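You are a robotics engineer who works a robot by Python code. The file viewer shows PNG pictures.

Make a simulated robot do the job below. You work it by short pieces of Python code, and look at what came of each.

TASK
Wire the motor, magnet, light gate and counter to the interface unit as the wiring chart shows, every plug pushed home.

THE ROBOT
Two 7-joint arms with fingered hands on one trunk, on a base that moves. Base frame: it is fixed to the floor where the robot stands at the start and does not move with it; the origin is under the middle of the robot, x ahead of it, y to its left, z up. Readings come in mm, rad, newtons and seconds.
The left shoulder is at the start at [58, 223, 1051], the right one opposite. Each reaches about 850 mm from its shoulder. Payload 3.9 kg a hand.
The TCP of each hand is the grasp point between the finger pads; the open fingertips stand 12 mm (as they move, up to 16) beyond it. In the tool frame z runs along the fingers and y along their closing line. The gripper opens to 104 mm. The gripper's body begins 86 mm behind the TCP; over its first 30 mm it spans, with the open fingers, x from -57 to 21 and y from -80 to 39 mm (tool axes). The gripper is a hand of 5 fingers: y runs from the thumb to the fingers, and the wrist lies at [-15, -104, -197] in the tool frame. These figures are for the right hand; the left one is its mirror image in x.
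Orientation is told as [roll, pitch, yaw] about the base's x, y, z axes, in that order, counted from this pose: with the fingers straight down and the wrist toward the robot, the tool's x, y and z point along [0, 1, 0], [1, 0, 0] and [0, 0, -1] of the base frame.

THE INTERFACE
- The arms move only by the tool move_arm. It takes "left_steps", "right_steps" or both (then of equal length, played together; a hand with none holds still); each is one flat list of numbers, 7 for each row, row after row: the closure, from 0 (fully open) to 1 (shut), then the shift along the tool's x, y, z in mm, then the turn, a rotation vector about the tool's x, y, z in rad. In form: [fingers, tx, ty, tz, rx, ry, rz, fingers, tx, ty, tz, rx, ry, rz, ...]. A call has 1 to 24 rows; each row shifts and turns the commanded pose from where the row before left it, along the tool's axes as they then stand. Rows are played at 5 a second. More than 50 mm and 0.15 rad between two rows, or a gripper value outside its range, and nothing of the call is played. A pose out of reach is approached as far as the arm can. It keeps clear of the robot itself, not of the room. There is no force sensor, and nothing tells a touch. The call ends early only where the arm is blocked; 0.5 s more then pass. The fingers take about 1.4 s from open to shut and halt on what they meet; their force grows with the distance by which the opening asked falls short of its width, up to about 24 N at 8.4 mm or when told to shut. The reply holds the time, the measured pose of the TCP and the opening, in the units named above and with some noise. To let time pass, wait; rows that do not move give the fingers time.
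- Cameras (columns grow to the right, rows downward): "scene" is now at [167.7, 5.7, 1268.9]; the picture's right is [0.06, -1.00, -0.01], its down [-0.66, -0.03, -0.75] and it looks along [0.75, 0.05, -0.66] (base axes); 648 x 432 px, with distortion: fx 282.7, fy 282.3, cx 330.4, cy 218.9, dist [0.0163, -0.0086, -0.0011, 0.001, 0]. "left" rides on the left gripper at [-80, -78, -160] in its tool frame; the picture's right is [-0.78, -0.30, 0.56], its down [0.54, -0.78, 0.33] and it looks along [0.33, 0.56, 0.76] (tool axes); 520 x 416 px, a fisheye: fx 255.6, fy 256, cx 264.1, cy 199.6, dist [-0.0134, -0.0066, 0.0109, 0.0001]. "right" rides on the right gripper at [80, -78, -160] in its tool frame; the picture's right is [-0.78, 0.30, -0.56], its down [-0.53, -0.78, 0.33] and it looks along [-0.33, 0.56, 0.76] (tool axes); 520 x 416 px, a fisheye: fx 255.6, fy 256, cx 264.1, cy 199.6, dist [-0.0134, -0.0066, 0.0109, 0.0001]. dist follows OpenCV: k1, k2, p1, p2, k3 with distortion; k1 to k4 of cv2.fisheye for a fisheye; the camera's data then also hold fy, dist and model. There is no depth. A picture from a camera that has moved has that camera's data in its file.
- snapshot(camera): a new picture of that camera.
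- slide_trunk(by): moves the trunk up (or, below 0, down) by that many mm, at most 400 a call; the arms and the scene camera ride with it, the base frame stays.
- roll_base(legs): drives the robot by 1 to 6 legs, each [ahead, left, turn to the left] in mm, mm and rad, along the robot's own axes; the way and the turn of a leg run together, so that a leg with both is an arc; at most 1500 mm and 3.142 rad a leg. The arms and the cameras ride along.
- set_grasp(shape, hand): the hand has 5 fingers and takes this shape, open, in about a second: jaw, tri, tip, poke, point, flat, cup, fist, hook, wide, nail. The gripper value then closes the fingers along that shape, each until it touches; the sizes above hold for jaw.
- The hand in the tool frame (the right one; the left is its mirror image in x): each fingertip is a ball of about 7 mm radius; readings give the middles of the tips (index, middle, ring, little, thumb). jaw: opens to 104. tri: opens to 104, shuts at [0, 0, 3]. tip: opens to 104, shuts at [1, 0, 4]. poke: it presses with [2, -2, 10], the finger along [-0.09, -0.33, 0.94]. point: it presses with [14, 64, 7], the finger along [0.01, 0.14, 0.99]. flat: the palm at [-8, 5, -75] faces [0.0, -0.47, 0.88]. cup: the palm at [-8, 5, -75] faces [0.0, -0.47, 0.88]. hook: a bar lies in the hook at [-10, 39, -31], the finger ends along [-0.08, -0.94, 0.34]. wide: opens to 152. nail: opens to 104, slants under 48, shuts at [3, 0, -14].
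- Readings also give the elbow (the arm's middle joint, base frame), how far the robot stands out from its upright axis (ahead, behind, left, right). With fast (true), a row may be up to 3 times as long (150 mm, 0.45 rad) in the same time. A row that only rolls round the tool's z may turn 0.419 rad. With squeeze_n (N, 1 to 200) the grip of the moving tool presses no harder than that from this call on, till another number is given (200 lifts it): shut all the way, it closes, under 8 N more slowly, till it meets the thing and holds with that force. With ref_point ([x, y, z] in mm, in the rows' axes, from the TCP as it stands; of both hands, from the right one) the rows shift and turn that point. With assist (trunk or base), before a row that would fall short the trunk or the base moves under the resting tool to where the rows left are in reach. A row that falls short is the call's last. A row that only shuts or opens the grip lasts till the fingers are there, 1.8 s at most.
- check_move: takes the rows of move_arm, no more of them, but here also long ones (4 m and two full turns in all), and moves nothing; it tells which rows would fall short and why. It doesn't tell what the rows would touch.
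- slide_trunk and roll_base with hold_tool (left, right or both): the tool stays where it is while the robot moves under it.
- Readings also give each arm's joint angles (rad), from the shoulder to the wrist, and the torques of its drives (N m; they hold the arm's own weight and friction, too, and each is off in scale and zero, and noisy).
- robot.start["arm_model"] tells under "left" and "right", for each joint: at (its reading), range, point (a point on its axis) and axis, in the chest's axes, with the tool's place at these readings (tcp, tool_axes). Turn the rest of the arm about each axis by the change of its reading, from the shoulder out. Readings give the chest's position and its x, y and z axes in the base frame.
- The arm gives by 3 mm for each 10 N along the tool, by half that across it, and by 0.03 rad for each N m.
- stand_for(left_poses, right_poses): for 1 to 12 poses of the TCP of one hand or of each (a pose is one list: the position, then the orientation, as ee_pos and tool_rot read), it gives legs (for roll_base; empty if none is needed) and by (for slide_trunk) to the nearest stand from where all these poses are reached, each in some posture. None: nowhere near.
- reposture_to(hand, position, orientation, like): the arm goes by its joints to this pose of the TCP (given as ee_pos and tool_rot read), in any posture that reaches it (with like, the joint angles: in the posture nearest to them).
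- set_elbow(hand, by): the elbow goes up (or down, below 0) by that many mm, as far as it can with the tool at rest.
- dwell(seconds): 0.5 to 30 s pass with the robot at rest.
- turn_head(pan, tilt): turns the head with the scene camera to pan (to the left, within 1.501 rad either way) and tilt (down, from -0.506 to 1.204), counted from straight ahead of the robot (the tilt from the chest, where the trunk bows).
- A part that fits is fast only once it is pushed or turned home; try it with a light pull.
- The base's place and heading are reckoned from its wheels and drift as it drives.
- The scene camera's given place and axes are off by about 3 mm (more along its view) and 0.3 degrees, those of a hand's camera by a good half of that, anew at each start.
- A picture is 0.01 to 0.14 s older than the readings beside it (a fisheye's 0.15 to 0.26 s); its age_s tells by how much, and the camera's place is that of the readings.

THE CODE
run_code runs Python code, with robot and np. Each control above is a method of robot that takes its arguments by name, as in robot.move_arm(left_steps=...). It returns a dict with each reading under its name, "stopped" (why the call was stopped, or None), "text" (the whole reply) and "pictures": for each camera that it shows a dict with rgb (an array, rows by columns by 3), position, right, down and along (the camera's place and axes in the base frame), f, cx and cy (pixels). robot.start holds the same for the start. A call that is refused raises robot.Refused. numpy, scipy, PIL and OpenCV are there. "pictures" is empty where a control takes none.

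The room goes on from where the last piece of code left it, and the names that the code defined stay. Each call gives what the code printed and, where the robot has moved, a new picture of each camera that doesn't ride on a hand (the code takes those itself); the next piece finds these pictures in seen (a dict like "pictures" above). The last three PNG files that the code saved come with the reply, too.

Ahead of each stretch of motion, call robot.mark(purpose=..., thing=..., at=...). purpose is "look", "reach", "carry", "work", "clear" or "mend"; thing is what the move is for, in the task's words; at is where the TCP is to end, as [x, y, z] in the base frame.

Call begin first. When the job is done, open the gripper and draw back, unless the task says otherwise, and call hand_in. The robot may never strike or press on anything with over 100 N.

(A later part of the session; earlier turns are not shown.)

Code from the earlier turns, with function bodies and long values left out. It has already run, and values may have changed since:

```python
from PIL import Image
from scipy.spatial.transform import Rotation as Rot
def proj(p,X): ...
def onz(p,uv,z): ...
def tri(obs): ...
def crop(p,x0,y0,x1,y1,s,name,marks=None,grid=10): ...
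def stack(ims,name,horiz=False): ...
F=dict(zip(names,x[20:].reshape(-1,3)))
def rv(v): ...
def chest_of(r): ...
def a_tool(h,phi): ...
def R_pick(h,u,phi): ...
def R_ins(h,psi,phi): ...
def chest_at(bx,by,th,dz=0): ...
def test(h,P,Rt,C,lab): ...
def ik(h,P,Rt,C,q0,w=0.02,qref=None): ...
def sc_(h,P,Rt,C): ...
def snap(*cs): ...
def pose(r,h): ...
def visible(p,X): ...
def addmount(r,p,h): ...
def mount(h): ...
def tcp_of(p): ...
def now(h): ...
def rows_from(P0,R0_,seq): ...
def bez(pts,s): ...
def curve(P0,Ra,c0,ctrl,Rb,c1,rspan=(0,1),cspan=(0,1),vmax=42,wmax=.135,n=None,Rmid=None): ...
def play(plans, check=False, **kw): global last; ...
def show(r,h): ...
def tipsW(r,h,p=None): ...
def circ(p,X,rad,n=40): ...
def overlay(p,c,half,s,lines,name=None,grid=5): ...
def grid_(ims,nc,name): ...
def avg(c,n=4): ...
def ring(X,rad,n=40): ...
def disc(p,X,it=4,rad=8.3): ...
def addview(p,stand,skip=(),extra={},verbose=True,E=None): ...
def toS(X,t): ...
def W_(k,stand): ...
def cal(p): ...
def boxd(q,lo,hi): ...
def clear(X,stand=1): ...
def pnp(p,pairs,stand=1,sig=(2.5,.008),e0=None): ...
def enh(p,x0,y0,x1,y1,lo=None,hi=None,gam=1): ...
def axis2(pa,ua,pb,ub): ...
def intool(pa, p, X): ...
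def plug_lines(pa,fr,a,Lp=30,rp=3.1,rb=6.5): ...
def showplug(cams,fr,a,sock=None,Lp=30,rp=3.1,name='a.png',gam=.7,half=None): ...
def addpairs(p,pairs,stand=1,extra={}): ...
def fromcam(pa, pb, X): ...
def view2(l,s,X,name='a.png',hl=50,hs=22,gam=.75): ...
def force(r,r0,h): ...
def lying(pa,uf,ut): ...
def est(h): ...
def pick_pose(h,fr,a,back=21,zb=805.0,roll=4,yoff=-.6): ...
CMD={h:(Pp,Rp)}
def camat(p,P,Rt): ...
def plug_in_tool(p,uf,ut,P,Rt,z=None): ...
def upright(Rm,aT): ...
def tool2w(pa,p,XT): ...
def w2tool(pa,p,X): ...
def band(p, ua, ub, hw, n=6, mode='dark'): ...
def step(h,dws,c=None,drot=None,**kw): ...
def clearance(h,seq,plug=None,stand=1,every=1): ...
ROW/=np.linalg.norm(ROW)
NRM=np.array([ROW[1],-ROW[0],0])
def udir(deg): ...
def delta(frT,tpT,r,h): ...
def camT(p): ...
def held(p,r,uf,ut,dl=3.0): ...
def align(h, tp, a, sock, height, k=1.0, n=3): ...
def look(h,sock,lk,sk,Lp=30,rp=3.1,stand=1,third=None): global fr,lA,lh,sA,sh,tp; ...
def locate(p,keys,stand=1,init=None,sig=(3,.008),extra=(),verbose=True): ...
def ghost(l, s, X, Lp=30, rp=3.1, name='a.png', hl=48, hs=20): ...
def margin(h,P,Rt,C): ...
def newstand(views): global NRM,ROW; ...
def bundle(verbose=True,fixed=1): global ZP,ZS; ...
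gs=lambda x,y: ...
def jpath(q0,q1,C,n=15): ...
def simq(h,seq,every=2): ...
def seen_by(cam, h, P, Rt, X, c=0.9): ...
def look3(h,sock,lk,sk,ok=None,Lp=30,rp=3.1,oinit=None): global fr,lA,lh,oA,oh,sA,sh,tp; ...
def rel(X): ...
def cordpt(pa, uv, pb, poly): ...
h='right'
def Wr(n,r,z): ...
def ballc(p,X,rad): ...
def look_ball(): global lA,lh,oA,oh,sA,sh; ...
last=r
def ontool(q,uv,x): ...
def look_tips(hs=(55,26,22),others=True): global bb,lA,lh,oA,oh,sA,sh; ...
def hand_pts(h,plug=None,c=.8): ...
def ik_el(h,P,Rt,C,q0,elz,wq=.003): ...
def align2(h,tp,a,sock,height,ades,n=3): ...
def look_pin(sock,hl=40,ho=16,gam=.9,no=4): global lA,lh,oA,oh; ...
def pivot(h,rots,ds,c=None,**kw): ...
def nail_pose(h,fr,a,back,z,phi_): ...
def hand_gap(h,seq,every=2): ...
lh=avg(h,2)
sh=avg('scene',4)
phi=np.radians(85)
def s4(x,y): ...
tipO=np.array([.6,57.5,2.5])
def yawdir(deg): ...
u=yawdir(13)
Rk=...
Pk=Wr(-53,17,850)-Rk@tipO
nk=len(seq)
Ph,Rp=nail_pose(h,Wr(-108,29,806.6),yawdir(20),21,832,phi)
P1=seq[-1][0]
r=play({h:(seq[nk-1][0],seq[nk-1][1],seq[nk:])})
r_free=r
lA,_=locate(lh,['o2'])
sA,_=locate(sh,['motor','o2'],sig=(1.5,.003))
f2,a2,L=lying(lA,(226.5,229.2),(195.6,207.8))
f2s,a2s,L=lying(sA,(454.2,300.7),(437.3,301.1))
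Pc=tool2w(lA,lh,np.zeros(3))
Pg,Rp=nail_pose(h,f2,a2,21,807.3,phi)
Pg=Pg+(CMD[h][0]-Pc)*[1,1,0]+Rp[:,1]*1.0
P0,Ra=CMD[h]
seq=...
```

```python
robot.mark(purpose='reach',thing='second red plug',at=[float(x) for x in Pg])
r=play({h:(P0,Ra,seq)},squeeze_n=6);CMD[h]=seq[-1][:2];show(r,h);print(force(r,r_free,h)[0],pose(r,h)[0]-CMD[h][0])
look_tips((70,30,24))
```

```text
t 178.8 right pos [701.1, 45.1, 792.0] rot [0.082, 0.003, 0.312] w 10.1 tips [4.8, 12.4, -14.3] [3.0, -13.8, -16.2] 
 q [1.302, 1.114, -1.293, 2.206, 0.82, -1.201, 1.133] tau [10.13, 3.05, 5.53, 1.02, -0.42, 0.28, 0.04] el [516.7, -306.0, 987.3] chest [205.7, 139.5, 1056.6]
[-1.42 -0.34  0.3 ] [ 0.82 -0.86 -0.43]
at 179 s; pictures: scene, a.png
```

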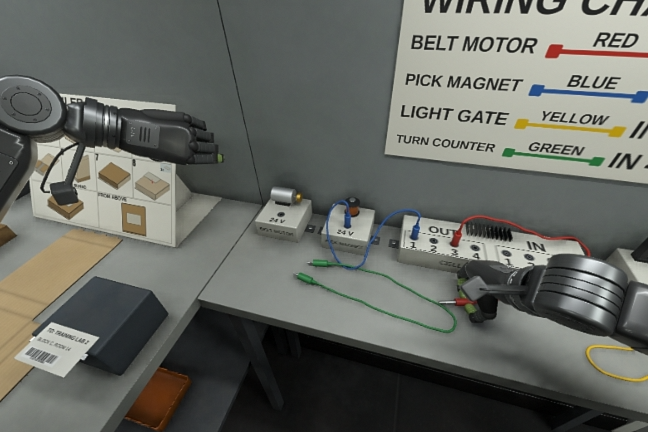

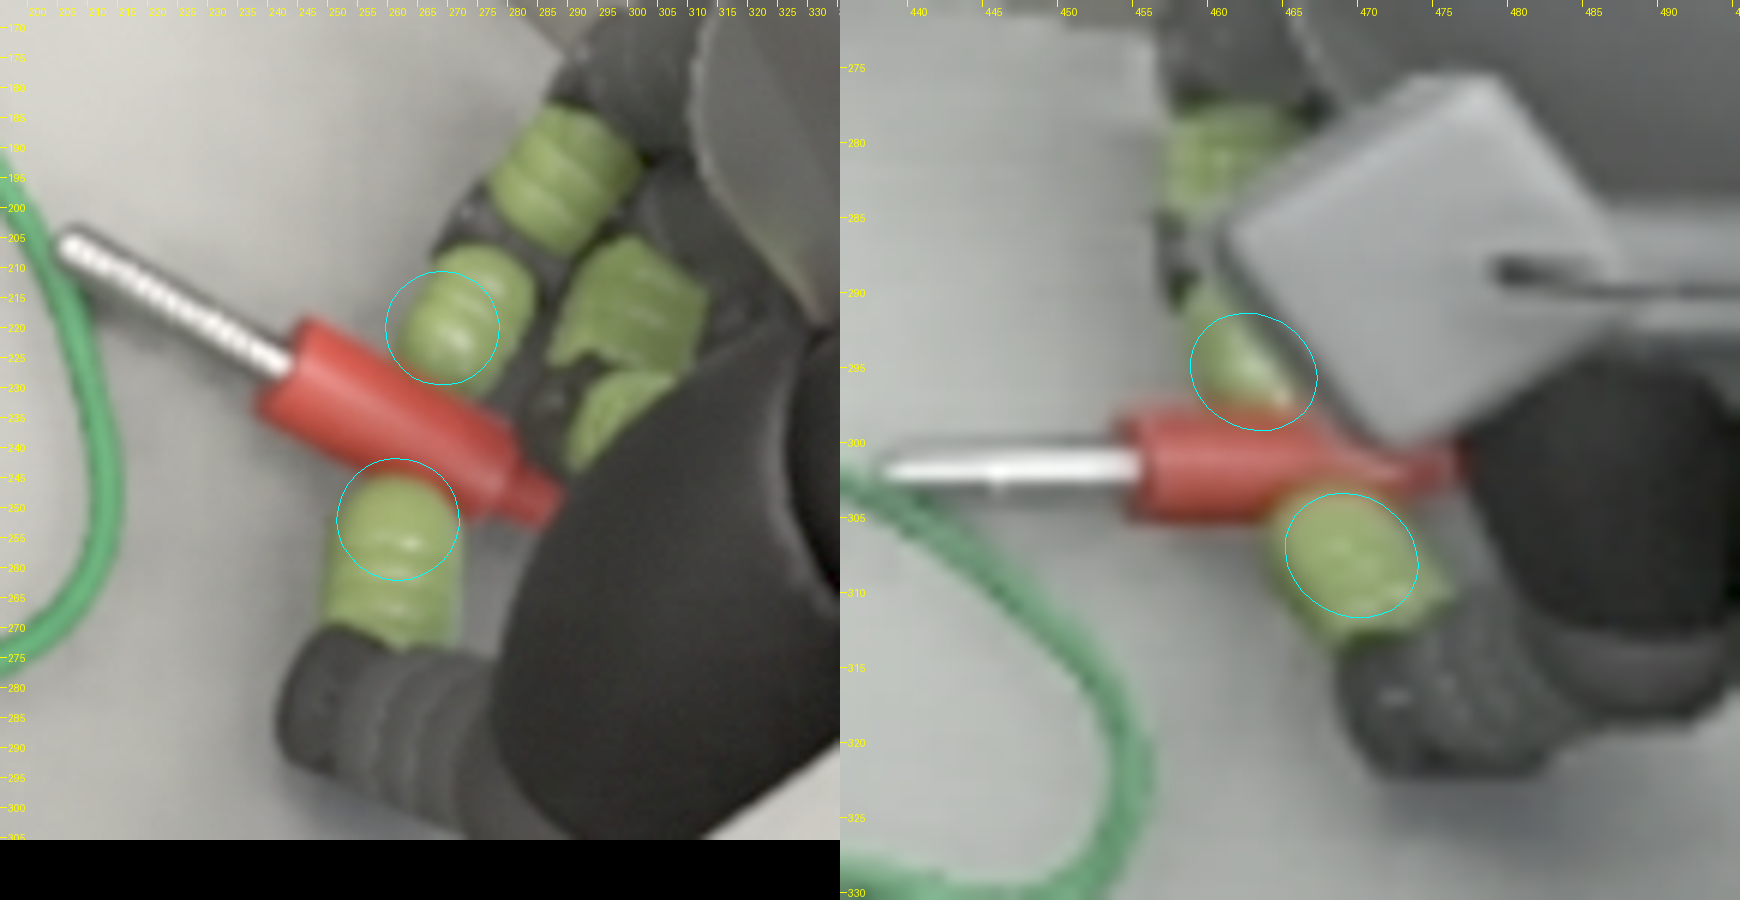

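```python
robot.mark(purpose='carry',thing='second red plug to the belt motor',at=[793,456,905])
r=step(h,[[0,0,6],[0,0,8],[0,0,8],[-1,0,10]],c=1,squeeze_n=5)
look_tips((70,36,24))
```

```text
moved [-2.4 -0.6 30.3] asked [-1.  0. 32.] lag [-0.58 -1.46 -2.13] F [-0.47 -0.25  0.71]
t 180.3 right pos [698.7, 44.5, 822.3] rot [0.082, 0.004, 0.313] w 8.5 tips [4.8, 12.4, -14.3] [3.2, -13.6, -14.6] 
 q [1.36, 1.122, -1.248, 2.229, 0.908, -1.262, 1.107] tau [10.78, 2.44, 6.18, 0.54, -0.59, 0.3, 0.1] el [518.6, -305.0, 999.2] chest [205.7, 139.5, 1056.6]
at 180 s; pictures: scene, a.png
```

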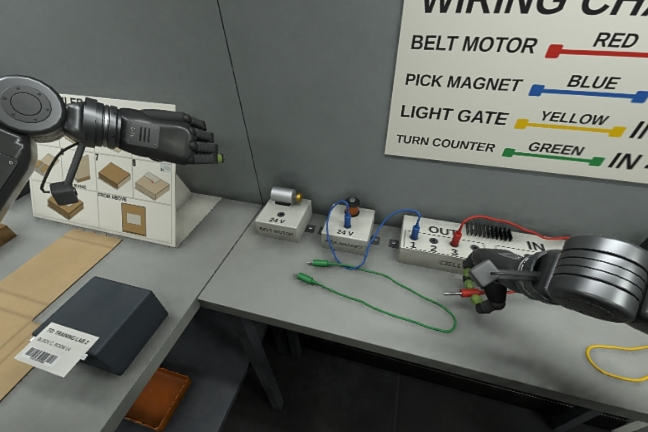

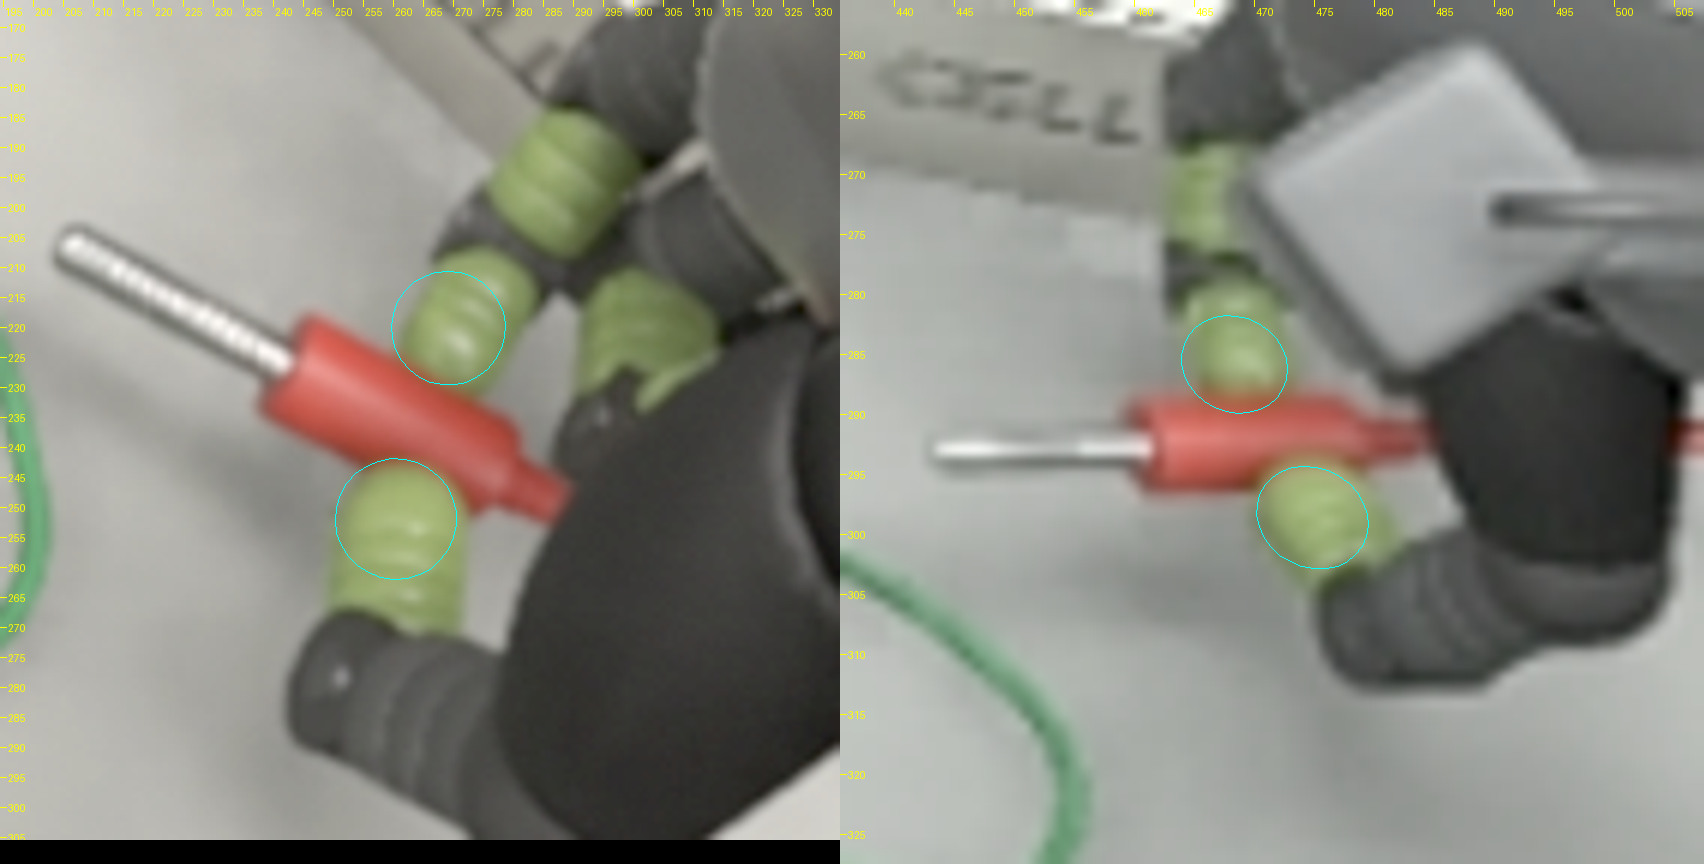

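```python
lA,_=locate(lh,['o2']);sA,_=locate(sh,['motor','o2'],sig=(1.5,.003))
tp,e1=tri([(lA,(203.8,205.2)),(sA,(442.6,293.0))]);fr,e2=tri([(lA,(241.7,225.8)),(sA,(460.0,292.6))]);print(e1,e2,np.linalg.norm(tp-fr))
frT,tpT=w2tool(lA,lh,fr),w2tool(lA,lh,tp);aT=(tpT-frT)/np.linalg.norm(tpT-frT);tpT=frT+30*aT;print(frT,tpT,aT,np.degrees(np.arccos(aT[2])),delta(frT,tpT,last,h))
Ri=R_ins(h,np.radians(8),np.radians(78));Pi=F['motor']+[-2,0,11]-Ri@tpT;print(Pi)
P0,Ra=CMD[h]
seq=curve(P0,Ra,1,[np.array(x,float) for x in [(700,50,950),(735,130,1030),(750,350,1020),(780,450,960)]]+[Pi],Ri,1,rspan=(0.08,.85),wmax=.11,vmax=32)
print(len(seq));clearance(h,seq,tpT,every=3);simq(h,seq,5);print(hand_gap(h,seq))
clearance(h,[(Pi-[0,0,21],Ri,1)])
print(play({h:(P0,Ra,seq)},check=True))
```

```text
right d [-0.03 -0.74 -0.27  1.34 -0.03 -0.06] {'o2': [-0.0, -0.0]}
scene d [-0.03 -0.03 -0.03 -0.01 -0.1  -0.41] {'motor': [-0.0, 0.0], 'o2': [0.0, -0.0]}
[array([ 0.1, -0.7]), array([0.2, 0.2])] [array([-0.1, -0.6]), array([0.2, 0.2])] 30.053843096672264
[ 21.95  -1.16 -10.44] [51.78 -1.68 -7.36] [ 0.99 -0.02  0.1 ] 84.10528902708633 (array([2.08, 2.22]), array([17.69, 18.86]))
[794.13 456.77 907.19]
23
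0 [700.  47. 838.] 1.0 [(22.9, 'pipM', 'iface'), (25.4, 'pipR', 'iface'), (26.9, 'pipI', 'iface')]
3 [707.  70. 912.] 1.0 [(62.0, 'pipM', 'plugo3'), (65.7, 'dipI', 'plugo3'), (66.2, 'pipR', 'plugo3')]
6 [718. 119. 959.] 1.0 [(95.4, 'dipI', 'plugo1'), (97.9, 'tipI', 'plugo1'), (104.2, 'pipM', 'plugo1')]
9 [732. 189. 986.] 1.0 [(104.6, 'pipL', 'wall'), (105.6, 'pipR', 'wall'), (109.4, 'pipM', 'wall')]
12 [746. 269. 993.] 1.0 [(93.6, 'pin', 'plugmagnet'), (100.7, 'pipL', 'wall'), (100.9, 'pipR', 'wall')]
15 [761. 347. 983.] 1.0 [(84.5, 'pin', 'plugmagnet'), (85.3, 'ipT', 'plugmagnet'), (93.9, 'tipT', 'plugmagnet')]
18 [775. 410. 960.] 1.0 [(51.5, 'pin', 'motortop'), (71.2, 'tipI', 'motortop'), (71.4, 'tipT', 'motortop')]
21 [792. 455. 916.] 1.0 [(16.1, 'pin', 'motor'), (19.6, 'ipT', 'motortop'), (23.1, 'tipT', 'motortop')]
22 [794. 457. 907.] 1.0 [(7.6, 'pin', 'motor'), (12.7, 'ipT', 'motortop'), (16.5, 'tipT', 'motortop')]
0 [ 1.39  1.11 -1.23  2.22  0.95 -1.28  1.1 ] 0.0 [ 520. -304. 1002.]
5 [ 1.65  0.9  -1.21  2.22  0.93 -1.49  0.88] 0.0 [ 572. -247. 1039.]
10 [ 1.78  0.56 -1.36  2.07  0.67 -1.46  0.62] 0.0 [ 617. -146. 1068.]
15 [ 1.8   0.26 -1.57  1.79  0.37 -1.2   0.38] 0.0 [ 626.  -48. 1072.]
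20 [ 1.73  0.06 -1.76  1.45  0.07 -0.84  0.23] 0.0 [ 616.   17. 1045.]
22 [ 1.67  0.02 -1.77  1.36  0.01 -0.8   0.26] 0.0 [ 611.   31. 1026.]
[385, 375, 360, 327, 278, 225, 171, 120, 80, 61, 42, 51]
0 [794. 457. 886.] 1 [(10.2, 'ipT', 'motortop'), (12.7, 'cam', 'table'), (14.1, 'tipT', 'motortop')]
every row is in reach
right fingertips at the last pose, as now bent (base frame): [[778.0, 465.0, 905.0], [740.0, 446.0, 927.0], [738.0, 443.0, 944.0], [734.0, 442.0, 957.0], [781.0, 441.0, 906.0]]
at 180 s; pictures: scene
```

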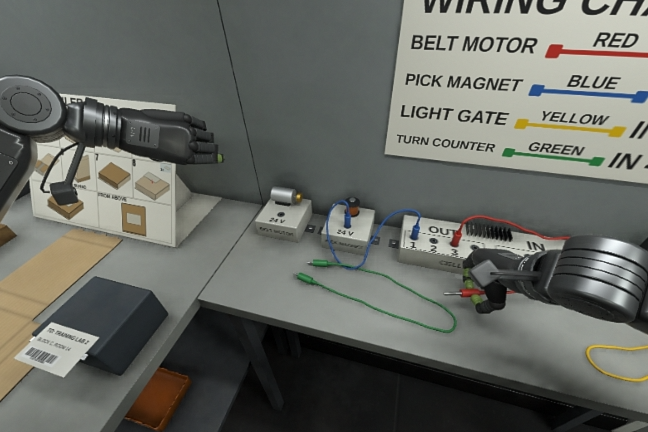

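```python
robot.mark(purpose='carry',thing='second red plug to the belt motor',at=[float(x) for x in Pi])
k=14
r=play({h:(P0,Ra,seq[:k])});CMD[h]=seq[k-1][:2];show(r,h)
snap(h);lh=avg(h,2);oh=avg('left',2)
stack([Image.fromarray(p['rgb']).resize((936,749),Image.BICUBIC) for p in (lh,oh)],'a.png',True)
```

```text
t 183.5 right pos [752.1, 295.7, 991.2] rot [-0.88, -0.239, 1.242] w 0.0 tips [3.7, 4.6, -14.1] [2.7, -7.8, -14.2] 
 q [1.815, 0.368, -1.496, 1.922, 0.49, -1.337, 0.476] tau [15.93, 0.49, 6.87, -0.35, -1.13, -0.01, 0.19] el [626.9, -83.5, 1078.3] chest [205.4, 141.4, 1057.9]
at 184 s; pictures: scene, a.png
```

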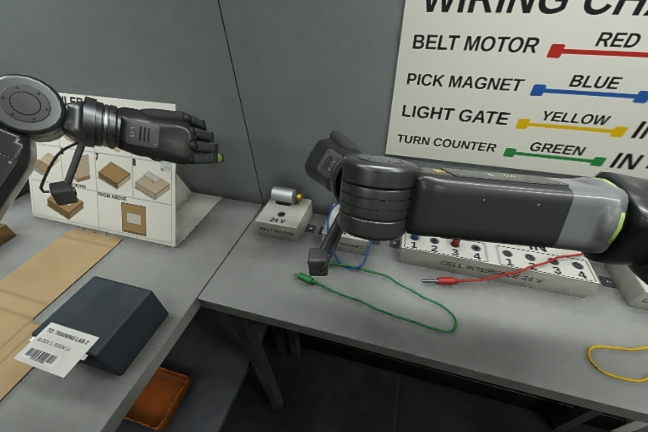

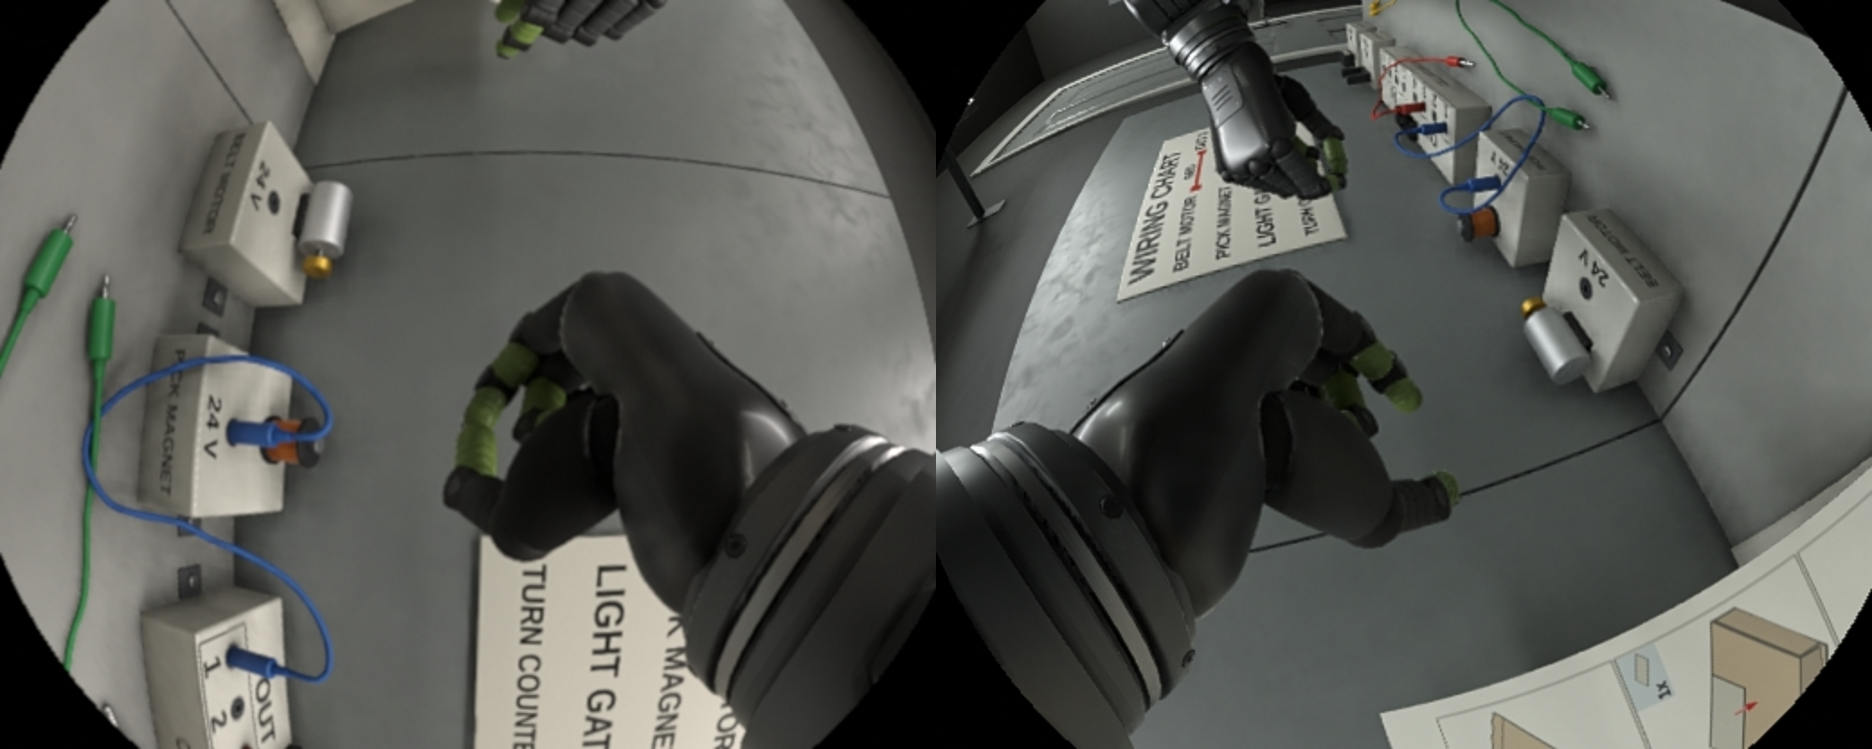

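```python
s_old=sh
sh=avg('scene',4);oh=avg('left',6)
a_=crop(enh(sh,415,225,615,305,gam=.8),415,225,615,305,8,None)
b_=crop(enh(s_old,415,205,615,305,gam=.8),415,205,615,305,8,None)
stack([a_,b_],'a.png')
crop(enh(oh,225,5,320,80,gam=.8),225,5,320,80,12,'b.png',grid=5)
```

```text
at 184 s; pictures: a.png, b.png
```

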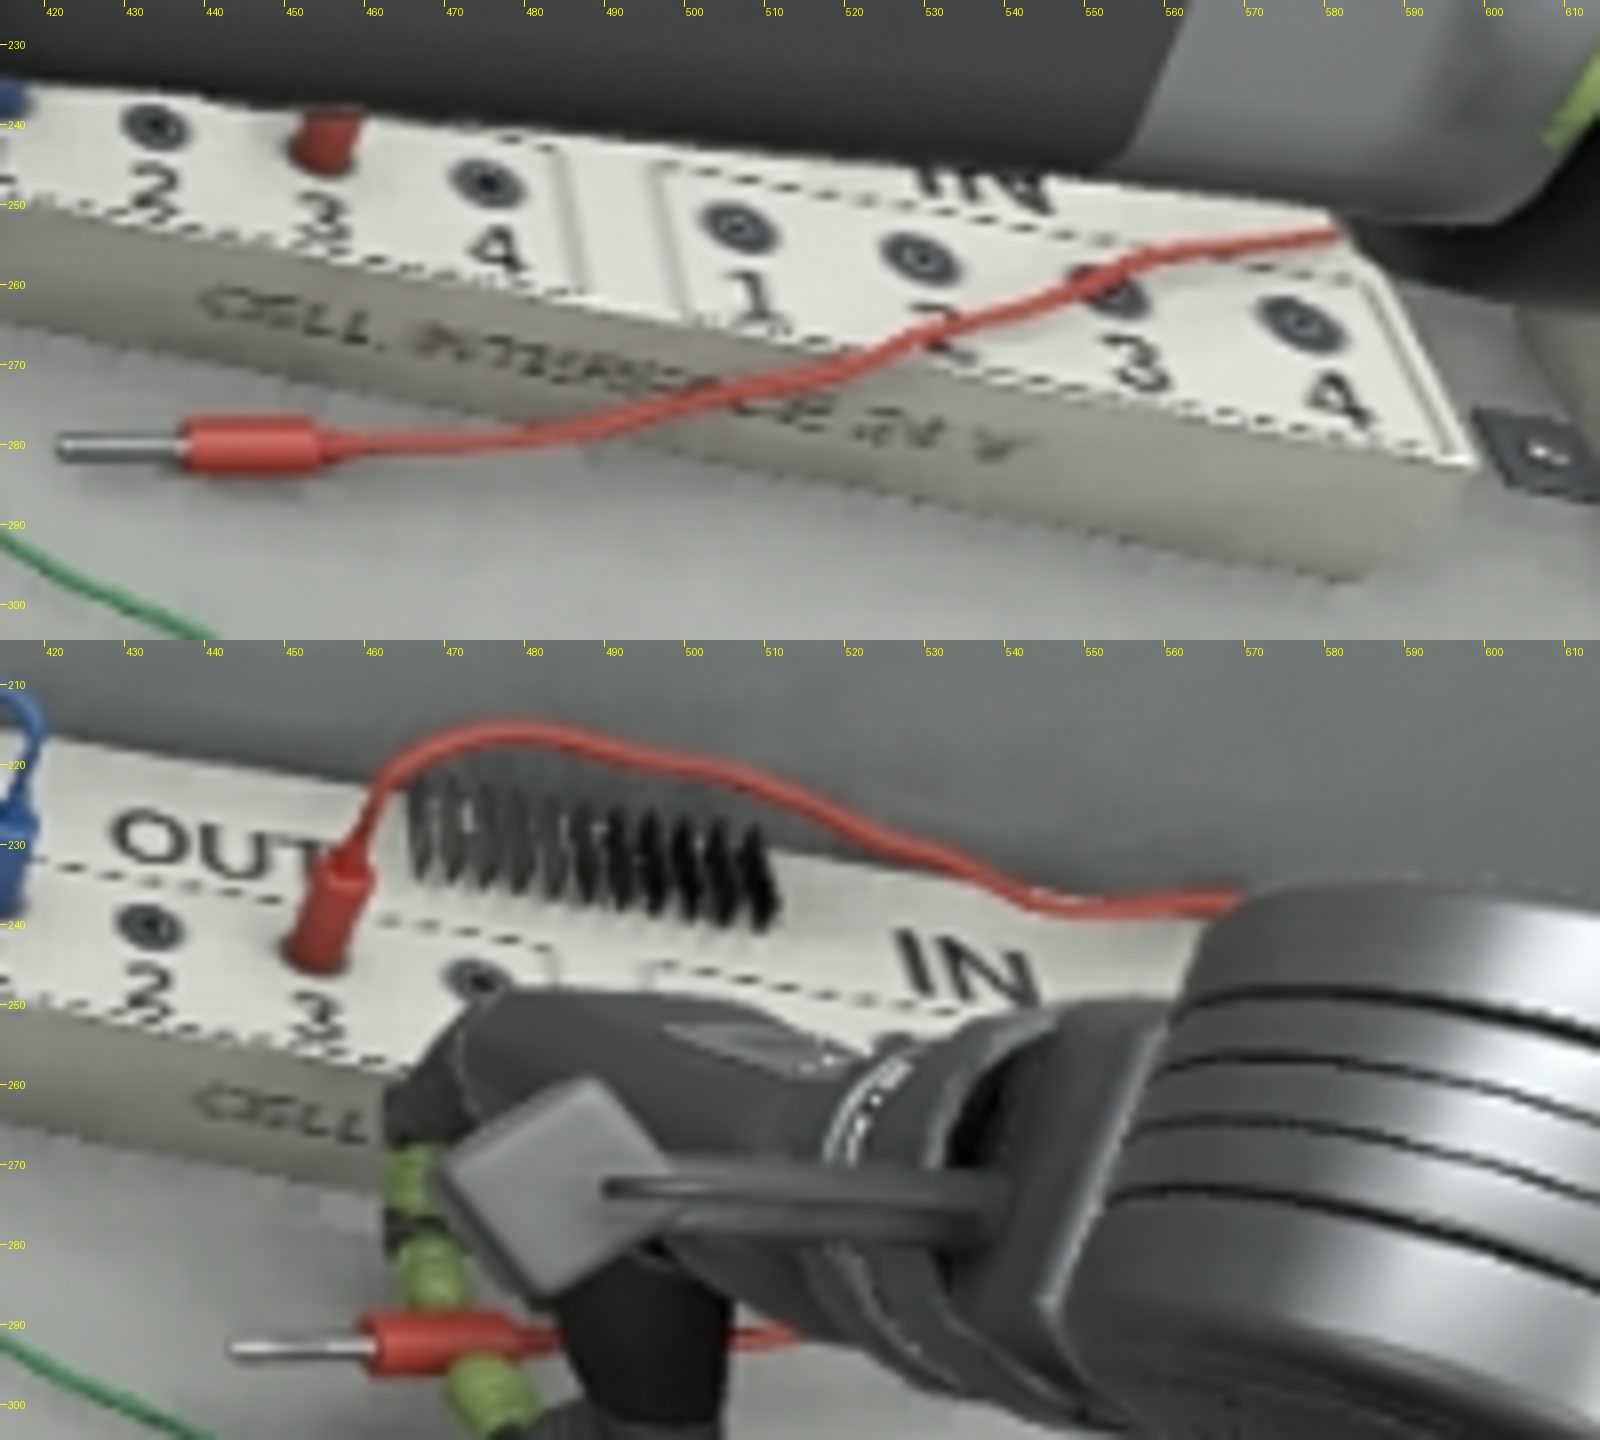

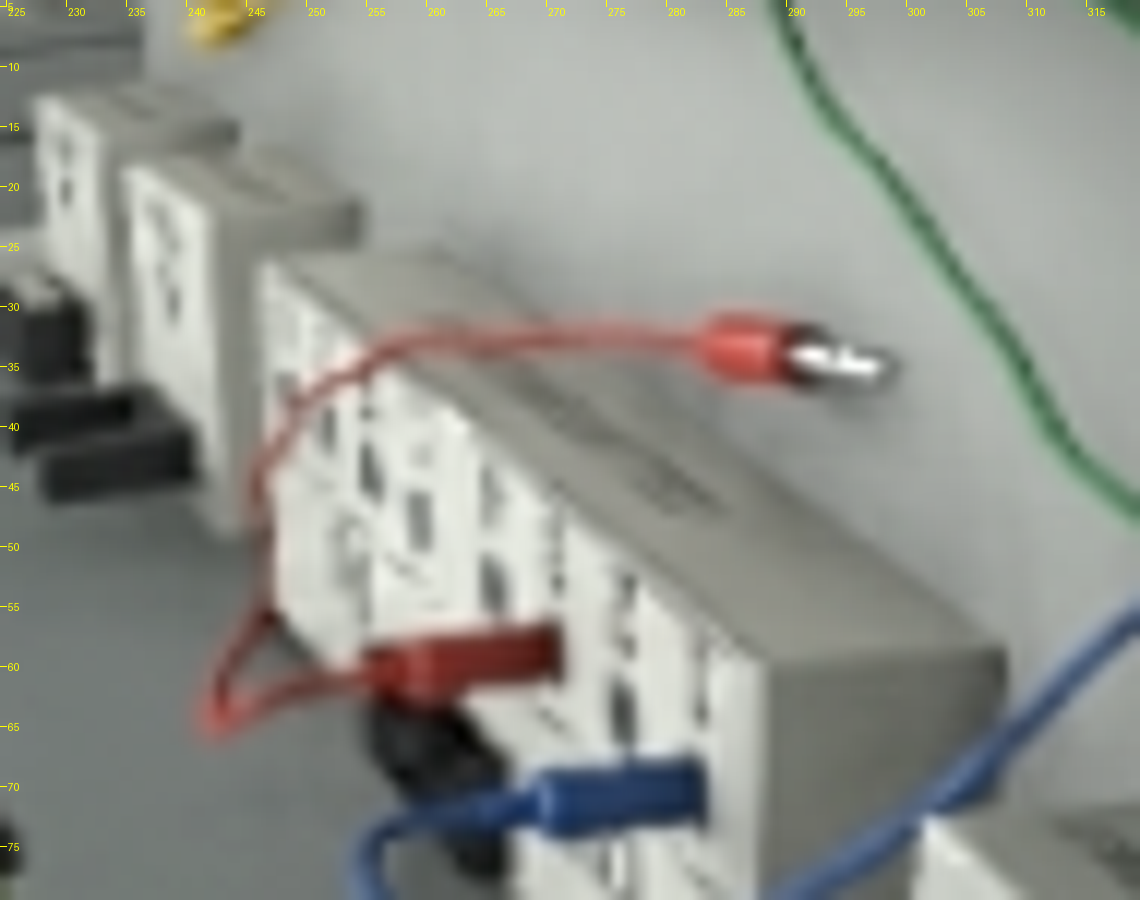

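```python
sA,_=locate(sh,['motor','o2','o4','i1','i2','i4'],sig=(1.5,.003))
f2,a2,L=lying(sA,(437.8,280.3),(421.2,280.6));print(rel(f2),a2,L)
for uv in [(581,253.7),(558,256.5),(530,266)]: print(rel(onz(sA,uv,852)))
corner=Wr(70,-198,848)
P0,Ra=CMD[h]
for P,ph,yaw in [((730,-170,900),80,10),((740,-200,900),85,0),((750,-210,890),85,-10)]:
    Rl=R_pick(h,yawdir(yaw),np.radians(ph));P=np.array(P,float);q=camat(lh,P,Rl)
    print(P,proj(q,corner),np.linalg.norm(q['position']-corner),q['position'],seen_by(sA['position'],h,P,Rl,corner));clearance(h,[(P,Rl,.74)])
```

```text
scene d [-0.04  0.01 -0.1  -0.02 -0.15 -0.05] {'motor': [-0.0, -0.1], 'o2': [0.0, 0.4], 'o4': [0.0, 0.1], 'i1': [-0.1, -0.0], 'i2': [-0.1, -0.1], 'i4': [0.1, -0.0]}
[-66.2   61.87 806.56] [-0.33  0.94  0.  ] 32.05669140497729
[  27.31 -185.07  852.  ]
[   9.04 -142.12  852.  ]
[-28.53 -87.37 852.  ]
[ 730. -170.  900.] [[291.19 155.66]] 330.4063399114635 [ 639.68 -140.2  1071.82] (62.5, 'pipI')
0 [ 730. -170.  900.] 0.74 [(63.9, 'dipI', 'iface'), (64.9, 'tipI', 'iface'), (73.5, 'pipM', 'iface')]
[ 740. -200.  900.] [[248.52 133.28]] 315.56282144659775 [ 655.4  -140.2  1066.84] (90.0, 'pipI')
0 [ 740. -200.  900.] 0.74 [(62.5, 'pipM', 'gatetop'), (63.3, 'pipI', 'gatetop'), (65.4, 'pipR', 'gatetop')]
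[ 750. -210.  890.] [[221.95 123.48]] 293.3269722127041 [ 677.07 -136.42 1056.84] (97.6, 'cam')
0 [ 750. -210.  890.] 0.74 [(44.0, 'pipI', 'gatetop'), (49.7, 'pipM', 'gatetop'), (50.8, 'dipI', 'gatetop')]
at 184 s; pictures: none, as the robot has not moved
```

```python
Rl=R_pick(h,yawdir(-5),np.radians(85));Pl=np.array([750.,-200,900])
seq=curve(P0,Ra,1,[P0+[-30,-120,0],Pl+[-30,120,70],Pl],Rl,.74,rspan=(0,.8),wmax=.14,vmax=48)
clearance(h,seq,every=3);simq(h,seq,5);print(play({h:(P0,Ra,seq)},check=True))
robot.mark(purpose='look',thing='red cord at the rear right corner of the interface unit',at=[float(x) for x in Pl])
r=play({h:(P0,Ra,seq)});CMD[h]=seq[-1][:2];show(r,h);r_free=r
snap(h);lh,sh=avg(h,4),avg('scene',4)
Image.fromarray(lh['rgb']).resize((1040,832),Image.BICUBIC).save('a.png')
lA,_=locate(lh,['o2','o4','i1','i2','i4']);sA,_=locate(sh,['motor','o2','o4','i1','i2','i4'],sig=(1.5,.003))
view2(lh,sh,corner+10*ROW-15*NRM,'b.png',50,28,.8)
```

```text
0 [749. 284. 992.] 0.99 [(100.6, 'pipR', 'wall'), (100.8, 'pipL', 'wall'), (103.4, 'pipM', 'wall')]
3 [735. 188. 988.] 0.94 [(105.0, 'pipR', 'wall'), (105.9, 'pipL', 'wall'), (107.1, 'pipM', 'wall')]
6 [728.  73. 976.] 0.88 [(105.1, 'tipI', 'plugo3'), (106.0, 'dipI', 'plugo3'), (107.0, 'pipM', 'wall')]
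9 [730. -45. 955.] 0.83 [(97.3, 'pipI', 'wall'), (103.9, 'pipM', 'wall'), (107.1, 'pipR', 'wall')]
12 [ 742. -161.  919.] 0.77 [(80.0, 'tipI', 'iface'), (82.1, 'dipI', 'iface'), (83.9, 'pipR', 'gatetop')]
14 [ 750. -200.  900.] 0.74 [(54.2, 'pipM', 'gatetop'), (54.6, 'pipI', 'gatetop'), (57.7, 'dipI', 'gatetop')]
0 [ 1.8   0.4  -1.48  1.95  0.5  -1.36  0.52] 0.0 [ 625.  -91. 1075.]
5 [ 1.73  0.81 -1.26  2.22  0.77 -1.61  0.88] 0.0 [ 588. -219. 1056.]
10 [ 1.61  1.38 -1.13  2.16  1.16 -1.42  0.97] 0.0 [ 457. -352. 1051.]
14 [ 1.51  1.62 -1.22  1.96  1.3  -1.12  0.72] 0.0 [ 385. -381. 1059.]
every row is in reach
right fingertips at the last pose, as now bent (base frame): [[753.0, -197.0, 915.0], [744.0, -213.0, 956.0], [742.0, -230.0, 961.0], [740.0, -242.0, 966.0], [742.0, -198.0, 916.0]]
t 187.6 right pos [749.2, -200.1, 901.0] rot [0.082, 0.002, -0.031] w 26.5 tips [1.7, 20.4, -14.0] [3.1, -20.7, -15.0] 
 q [1.41, 1.625, -1.105, 1.969, 1.297, -1.136, 0.726] tau [6.77, 3.61, 6.73, -0.46, -0.5, 0.33, 0.04] el [383.5, -384.1, 1059.8] chest [204.0, 138.7, 1056.4]
right d [ 0.59 -1.47  0.41  0.79  3.04  2.59] {'o2': [-0.0, -0.0], 'o4': [0.0, 0.0], 'i1': [-0.0, -0.0], 'i2': [-0.0, -0.0], 'i4': [0.0, 0.0]}
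scene d [-0.2  -0.05 -0.1  -0.01  0.33  0.01] {'motor': [0.0, 0.0], 'o2': [-0.0, -0.1], 'o4': [0.0, 0.0], 'i1': [-0.0, 0.0], 'i2': [-0.1, -0.1], 'i4': [0.0, 0.0]}
at 188 s; pictures: scene, a.png, b.png
```

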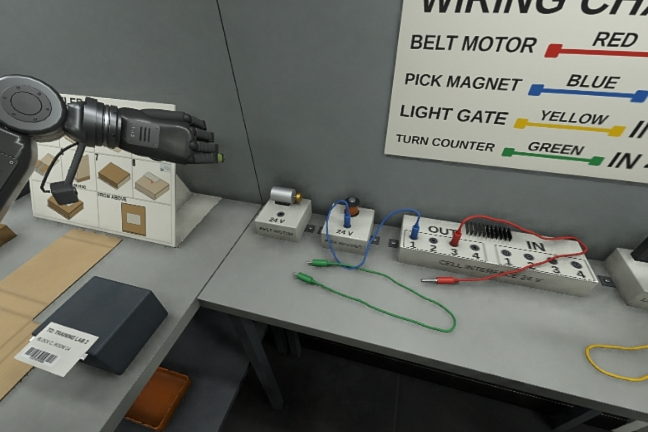

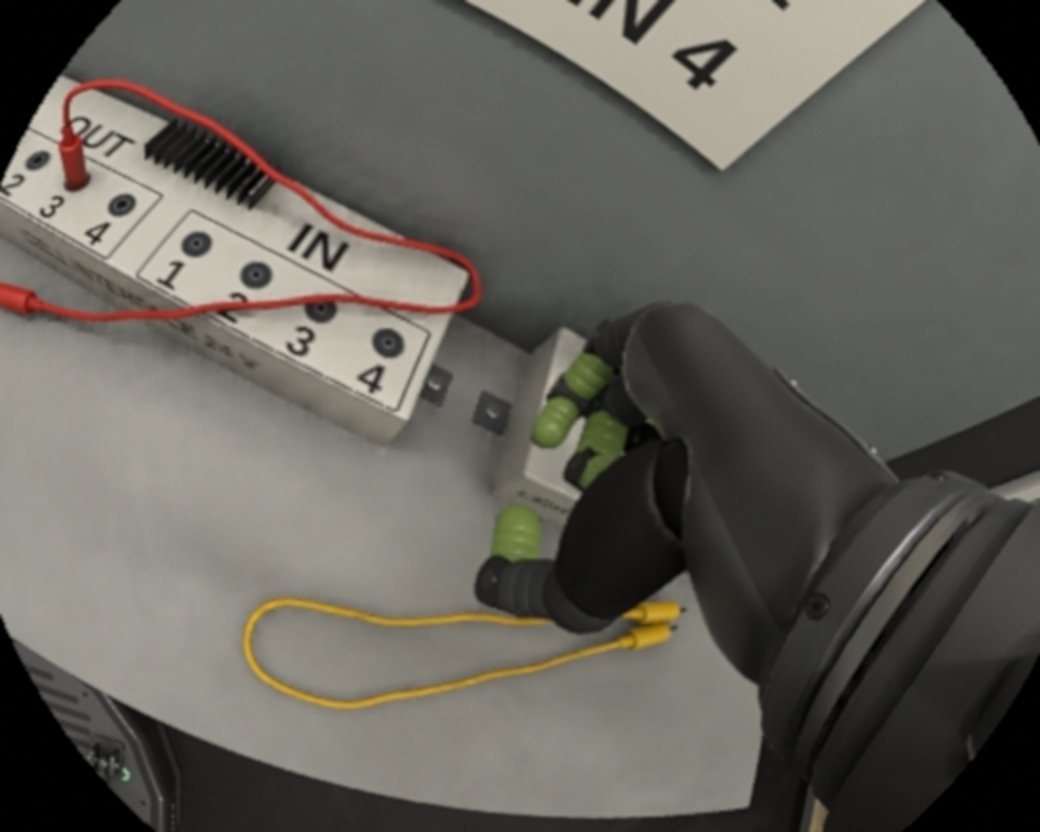

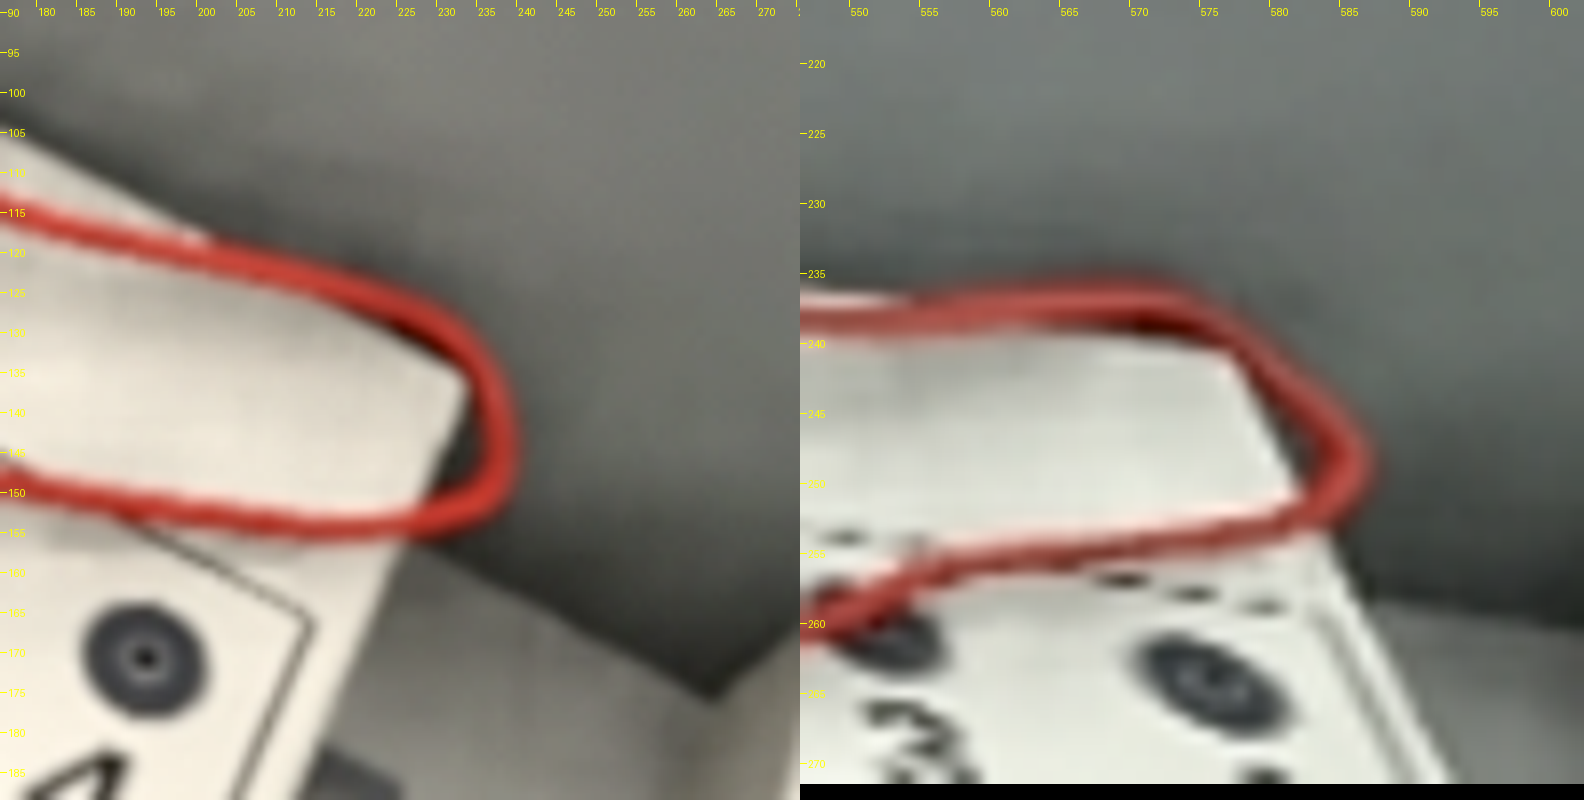

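```python
poly=[(540,236.5),(546,238.2),(555,238.2),(565,237.4),(572,237.2),(576,238.5),(581,243),(585.5,247.8),(584.5,250.5),(581,253),(570,254.7),(558,256.3),(548,260)]
for uv in [(176,114.3),(190,119),(205,121.8),(215,124),(225,127.3),(232,131.5),(236.5,138),(238.3,145),(236,151),(228,153.8),(215,154.6),(200,152.8),(185,150.6)]:
    X,dd=cordpt(lA,uv,sA,poly);print(uv,rel(X).round(1),round(dd,2))
X,e=tri([(lA,(234.3,135.3)),(sA,(577.2,240.6))]);print('corner',rel(X),e, rel(onz(lA,(234.3,135.3),847.1)))
print('wall foot',[rel(onz(lA,uv,800.3)).round(1) for uv in [(230,157),(245,165.5),(262,175.3)]])
polyS=[(457,230),(461,222),(468,217.5),(478,216),(490,218),(505,221),(520,227.5),(535,233),(546,238)]
for uv in [(45,42.5),(60,42),(80,51),(100,61),(120,73),(135,86),(150,97),(165,108)]:
    X,dd=cordpt(lA,uv,sA,polyS);print(uv,rel(X).round(1),round(dd,2))
```

```text
(176, 114.3) [  41.3 -127.9  863.9] 0.01
(190, 119) [  13.7 -147.1  898. ] 0.05
(205, 121.8) [  43.7 -159.2  871.7] 0.0
(215, 124) [ 101.  -170.7  816. ] 0.01
(225, 127.3) [  64.4 -181.7  857.2] 0.02
(232, 131.5) [  69.  -191.7  852. ] 0.03
(236.5, 138) [  69.6 -200.7  845.4] 0.07
(238.3, 145) [  63.4 -206.4  842.9] 0.05
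(236, 151) [  52.5 -206.4  843.9] 0.03
(228, 153.8) [  41.  -198.7  846.6] 0.03
(215, 154.6) [  31.7 -185.8  846.3] 0.01
(200, 152.8) [  24.4 -170.3  846.5] 0.0
(185, 150.6) [  23.8 -154.6  838.3] 0.05
corner [  69.95 -196.83  846.69] [array([-0.1,  0.3]), array([-0.1, -0.2])] [  70.1 -196.7  847.1]
wall foot [array([  75.6, -209.9,  800.3]), array([  75. , -233.6,  800.3]), array([  74.1, -261.2,  800.3])]
(45, 42.5) [-10.7  -0.3 932.6] 0.0
(60, 42) [ 17.6  11.4 911.6] 0.13
(80, 51) [ 20.  -15.  908.7] 0.06
(100, 61) [ 88.5  11.6 838.5] 0.03
(120, 73) [132.2   3.2 789.2] 0.02
(135, 86) [ 29.8 -79.9 886.7] 0.04
(150, 97) [ 30.2 -98.6 881.7] 0.11
(165, 108) [  34.3 -116.1  872.7] 0.04
at 188 s; pictures: none, as the robot has not moved
```

```python
u=yawdir(0);Rk=R_pick(h,u,np.radians(82))
print(Rk[:,1])
P0,Ra=CMD[h]
Pk=Wr(60,-135,893)-Rk@tipO
seq=curve(P0,Ra,.74,[P0+[20,45,15],Pk],Rk,0,cspan=(0,.8),n=7)
for w in [Wr(63,-135,878),Wr(63.5,-135,866),Wr(62,-135,859.5),Wr(52,-136,858.5),Wr(38,-138,858.5),Wr(22,-139,858.5),Wr(6,-140,858.5),Wr(-4,-140,858.5)]:
    seq.append((w-Rk@tipO,Rk,0))
for i,(P,Rt,c) in enumerate(seq):
    print(i,rel(P).round(0),round(c,2),'idx',rel(P+Rt@tipO).round(0),'pip',rel(P+Rt@np.array([3,55,-38.])).round(0),'th',rel(P+Rt@np.array([0,-59,2.])).round(0))
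clearance(h,seq,every=3);simq(h,seq,7)
print(play({h:(P0,Ra,seq)},check=True))
```

```text
[1.   0.06 0.  ]
0 [ -60. -229.  903.] 0.65 idx [  -3. -233.  900.] pip [  -5. -234.  941.] th [-119. -224.  901.]
1 [ -49. -210.  906.] 0.46 idx [   8. -212.  903.] pip [   6. -214.  944.] th [-108. -206.  904.]
2 [ -37. -191.  906.] 0.28 idx [  21. -192.  904.] pip [  18. -194.  944.] th [ -96. -188.  904.]
3 [ -24. -172.  904.] 0.11 idx [  34. -173.  902.] pip [  31. -175.  942.] th [ -83. -170.  902.]
4 [ -11. -154.  901.] 0.0 idx [  47. -153.  898.] pip [  44. -156.  939.] th [ -70. -153.  899.]
5 [  -2. -141.  897.] 0.0 idx [  56. -140.  895.] pip [  53. -144.  935.] th [ -61. -141.  895.]
6 [   2. -136.  895.] 0.0 idx [  60. -135.  893.] pip [  57. -138.  933.] th [ -57. -136.  893.]
7 [   5. -136.  880.] 0 idx [  63. -135.  878.] pip [  60. -138.  918.] th [ -54. -136.  878.]
8 [   6. -136.  868.] 0 idx [  63. -135.  866.] pip [  61. -138.  906.] th [ -53. -136.  866.]
9 [   4. -136.  862.] 0 idx [  62. -135.  860.] pip [  60. -138.  900.] th [ -54. -136.  860.]
10 [  -6. -137.  861.] 0 idx [  52. -136.  858.] pip [  49. -139.  899.] th [ -65. -137.  859.]
11 [ -19. -139.  861.] 0 idx [  38. -138.  858.] pip [  36. -141.  899.] th [ -78. -139.  859.]
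12 [ -36. -140.  861.] 0 idx [  22. -139.  858.] pip [  19. -142.  899.] th [ -95. -140.  859.]
13 [ -52. -141.  861.] 0 idx [   6. -140.  858.] pip [   4. -143.  899.] th [-110. -141.  859.]
14 [ -62. -141.  861.] 0 idx [  -4. -140.  858.] pip [  -6. -143.  899.] th [-120. -141.  859.]
0 [ 754. -191.  903.] 0.65 [(54.6, 'pipM', 'gatetop'), (56.3, 'dipI', 'gatetop'), (56.7, 'pipI', 'gatetop')]
3 [ 787. -132.  904.] 0.11 [(32.0, 'pipI', 'wall'), (44.0, 'dipI', 'wall'), (49.4, 'pipM', 'wall')]
6 [812. -94. 895.] 0.0 [(5.5, 'pipI', 'wall'), (17.5, 'dipI', 'wall'), (22.5, 'pipM', 'wall')]
9 [814. -94. 862.] 0 [(3.5, 'pipI', 'wall'), (15.5, 'dipI', 'wall'), (20.5, 'pipM', 'wall')]
12 [ 774. -100.  861.] 0 [(20.2, 'tipI', 'iface'), (23.6, 'dipI', 'iface'), (32.6, 'pipM', 'iface')]
14 [ 748. -103.  861.] 0 [(20.2, 'tipI', 'iface'), (23.6, 'dipI', 'iface'), (32.6, 'pipM', 'iface')]
0 [ 1.42  1.59 -1.1   1.95  1.29 -1.15  0.73] 0.0 [ 395. -381. 1055.]
7 [ 1.43  1.26 -1.12  1.8   1.17 -1.18  0.8 ] 0.0 [ 485. -335. 1023.]
14 [ 1.35  1.45 -1.14  2.06  1.14 -1.1   0.93] 0.0 [ 433. -366. 1036.]
every row is in reach
right fingertips at the last pose, as now bent (base frame): [[767.0, -102.0, 875.0], [744.0, -119.0, 906.0], [742.0, -136.0, 912.0], [741.0, -148.0, 918.0], [726.0, -103.0, 876.0]]
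at 188 s; pictures: scene
```

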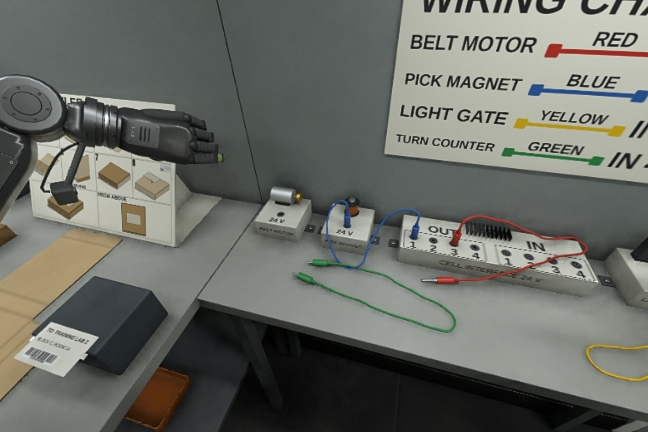

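```python
robot.mark(purpose='mend',thing='red cord caught on the corner of the interface unit',at=[float(x) for x in seq[-1][0]])
r=play({h:(P0,Ra,seq)});CMD[h]=seq[-1][:2];show(r,h);print(force(r,r_free,h)[0],pose(r,h)[0]-CMD[h][0])
snap(h);lh,sh,oh=avg(h,3),avg('scene',3),avg('left',3)
Image.fromarray(lh['rgb']).resize((1040,832),Image.BICUBIC).save('a.png')
stack([crop(enh(sh,415,205,625,320,gam=.8),415,205,625,320,5,None),crop(enh(oh,225,5,320,80,gam=.8),225,5,320,80,8,None)],'b.png',True)
```

```text
t 191.3 right pos [747.5, -101.6, 861.2] rot [0.136, -0.001, 0.053] w 94.0 tips [0.5, 58.5, 3.7] [0.4, -59.3, 2.3] 
 q [1.34, 1.463, -1.145, 2.08, 1.131, -1.1, 0.951] tau [8.25, 4.58, 6.18, 0.56, -0.34, 0.41, -0.01] el [428.1, -368.0, 1041.5] chest [204.2, 139.0, 1059.6]
[-1.79  0.22  1.75] [-0.42  1.25  0.31]
at 194 s; pictures: scene, a.png, b.png
```

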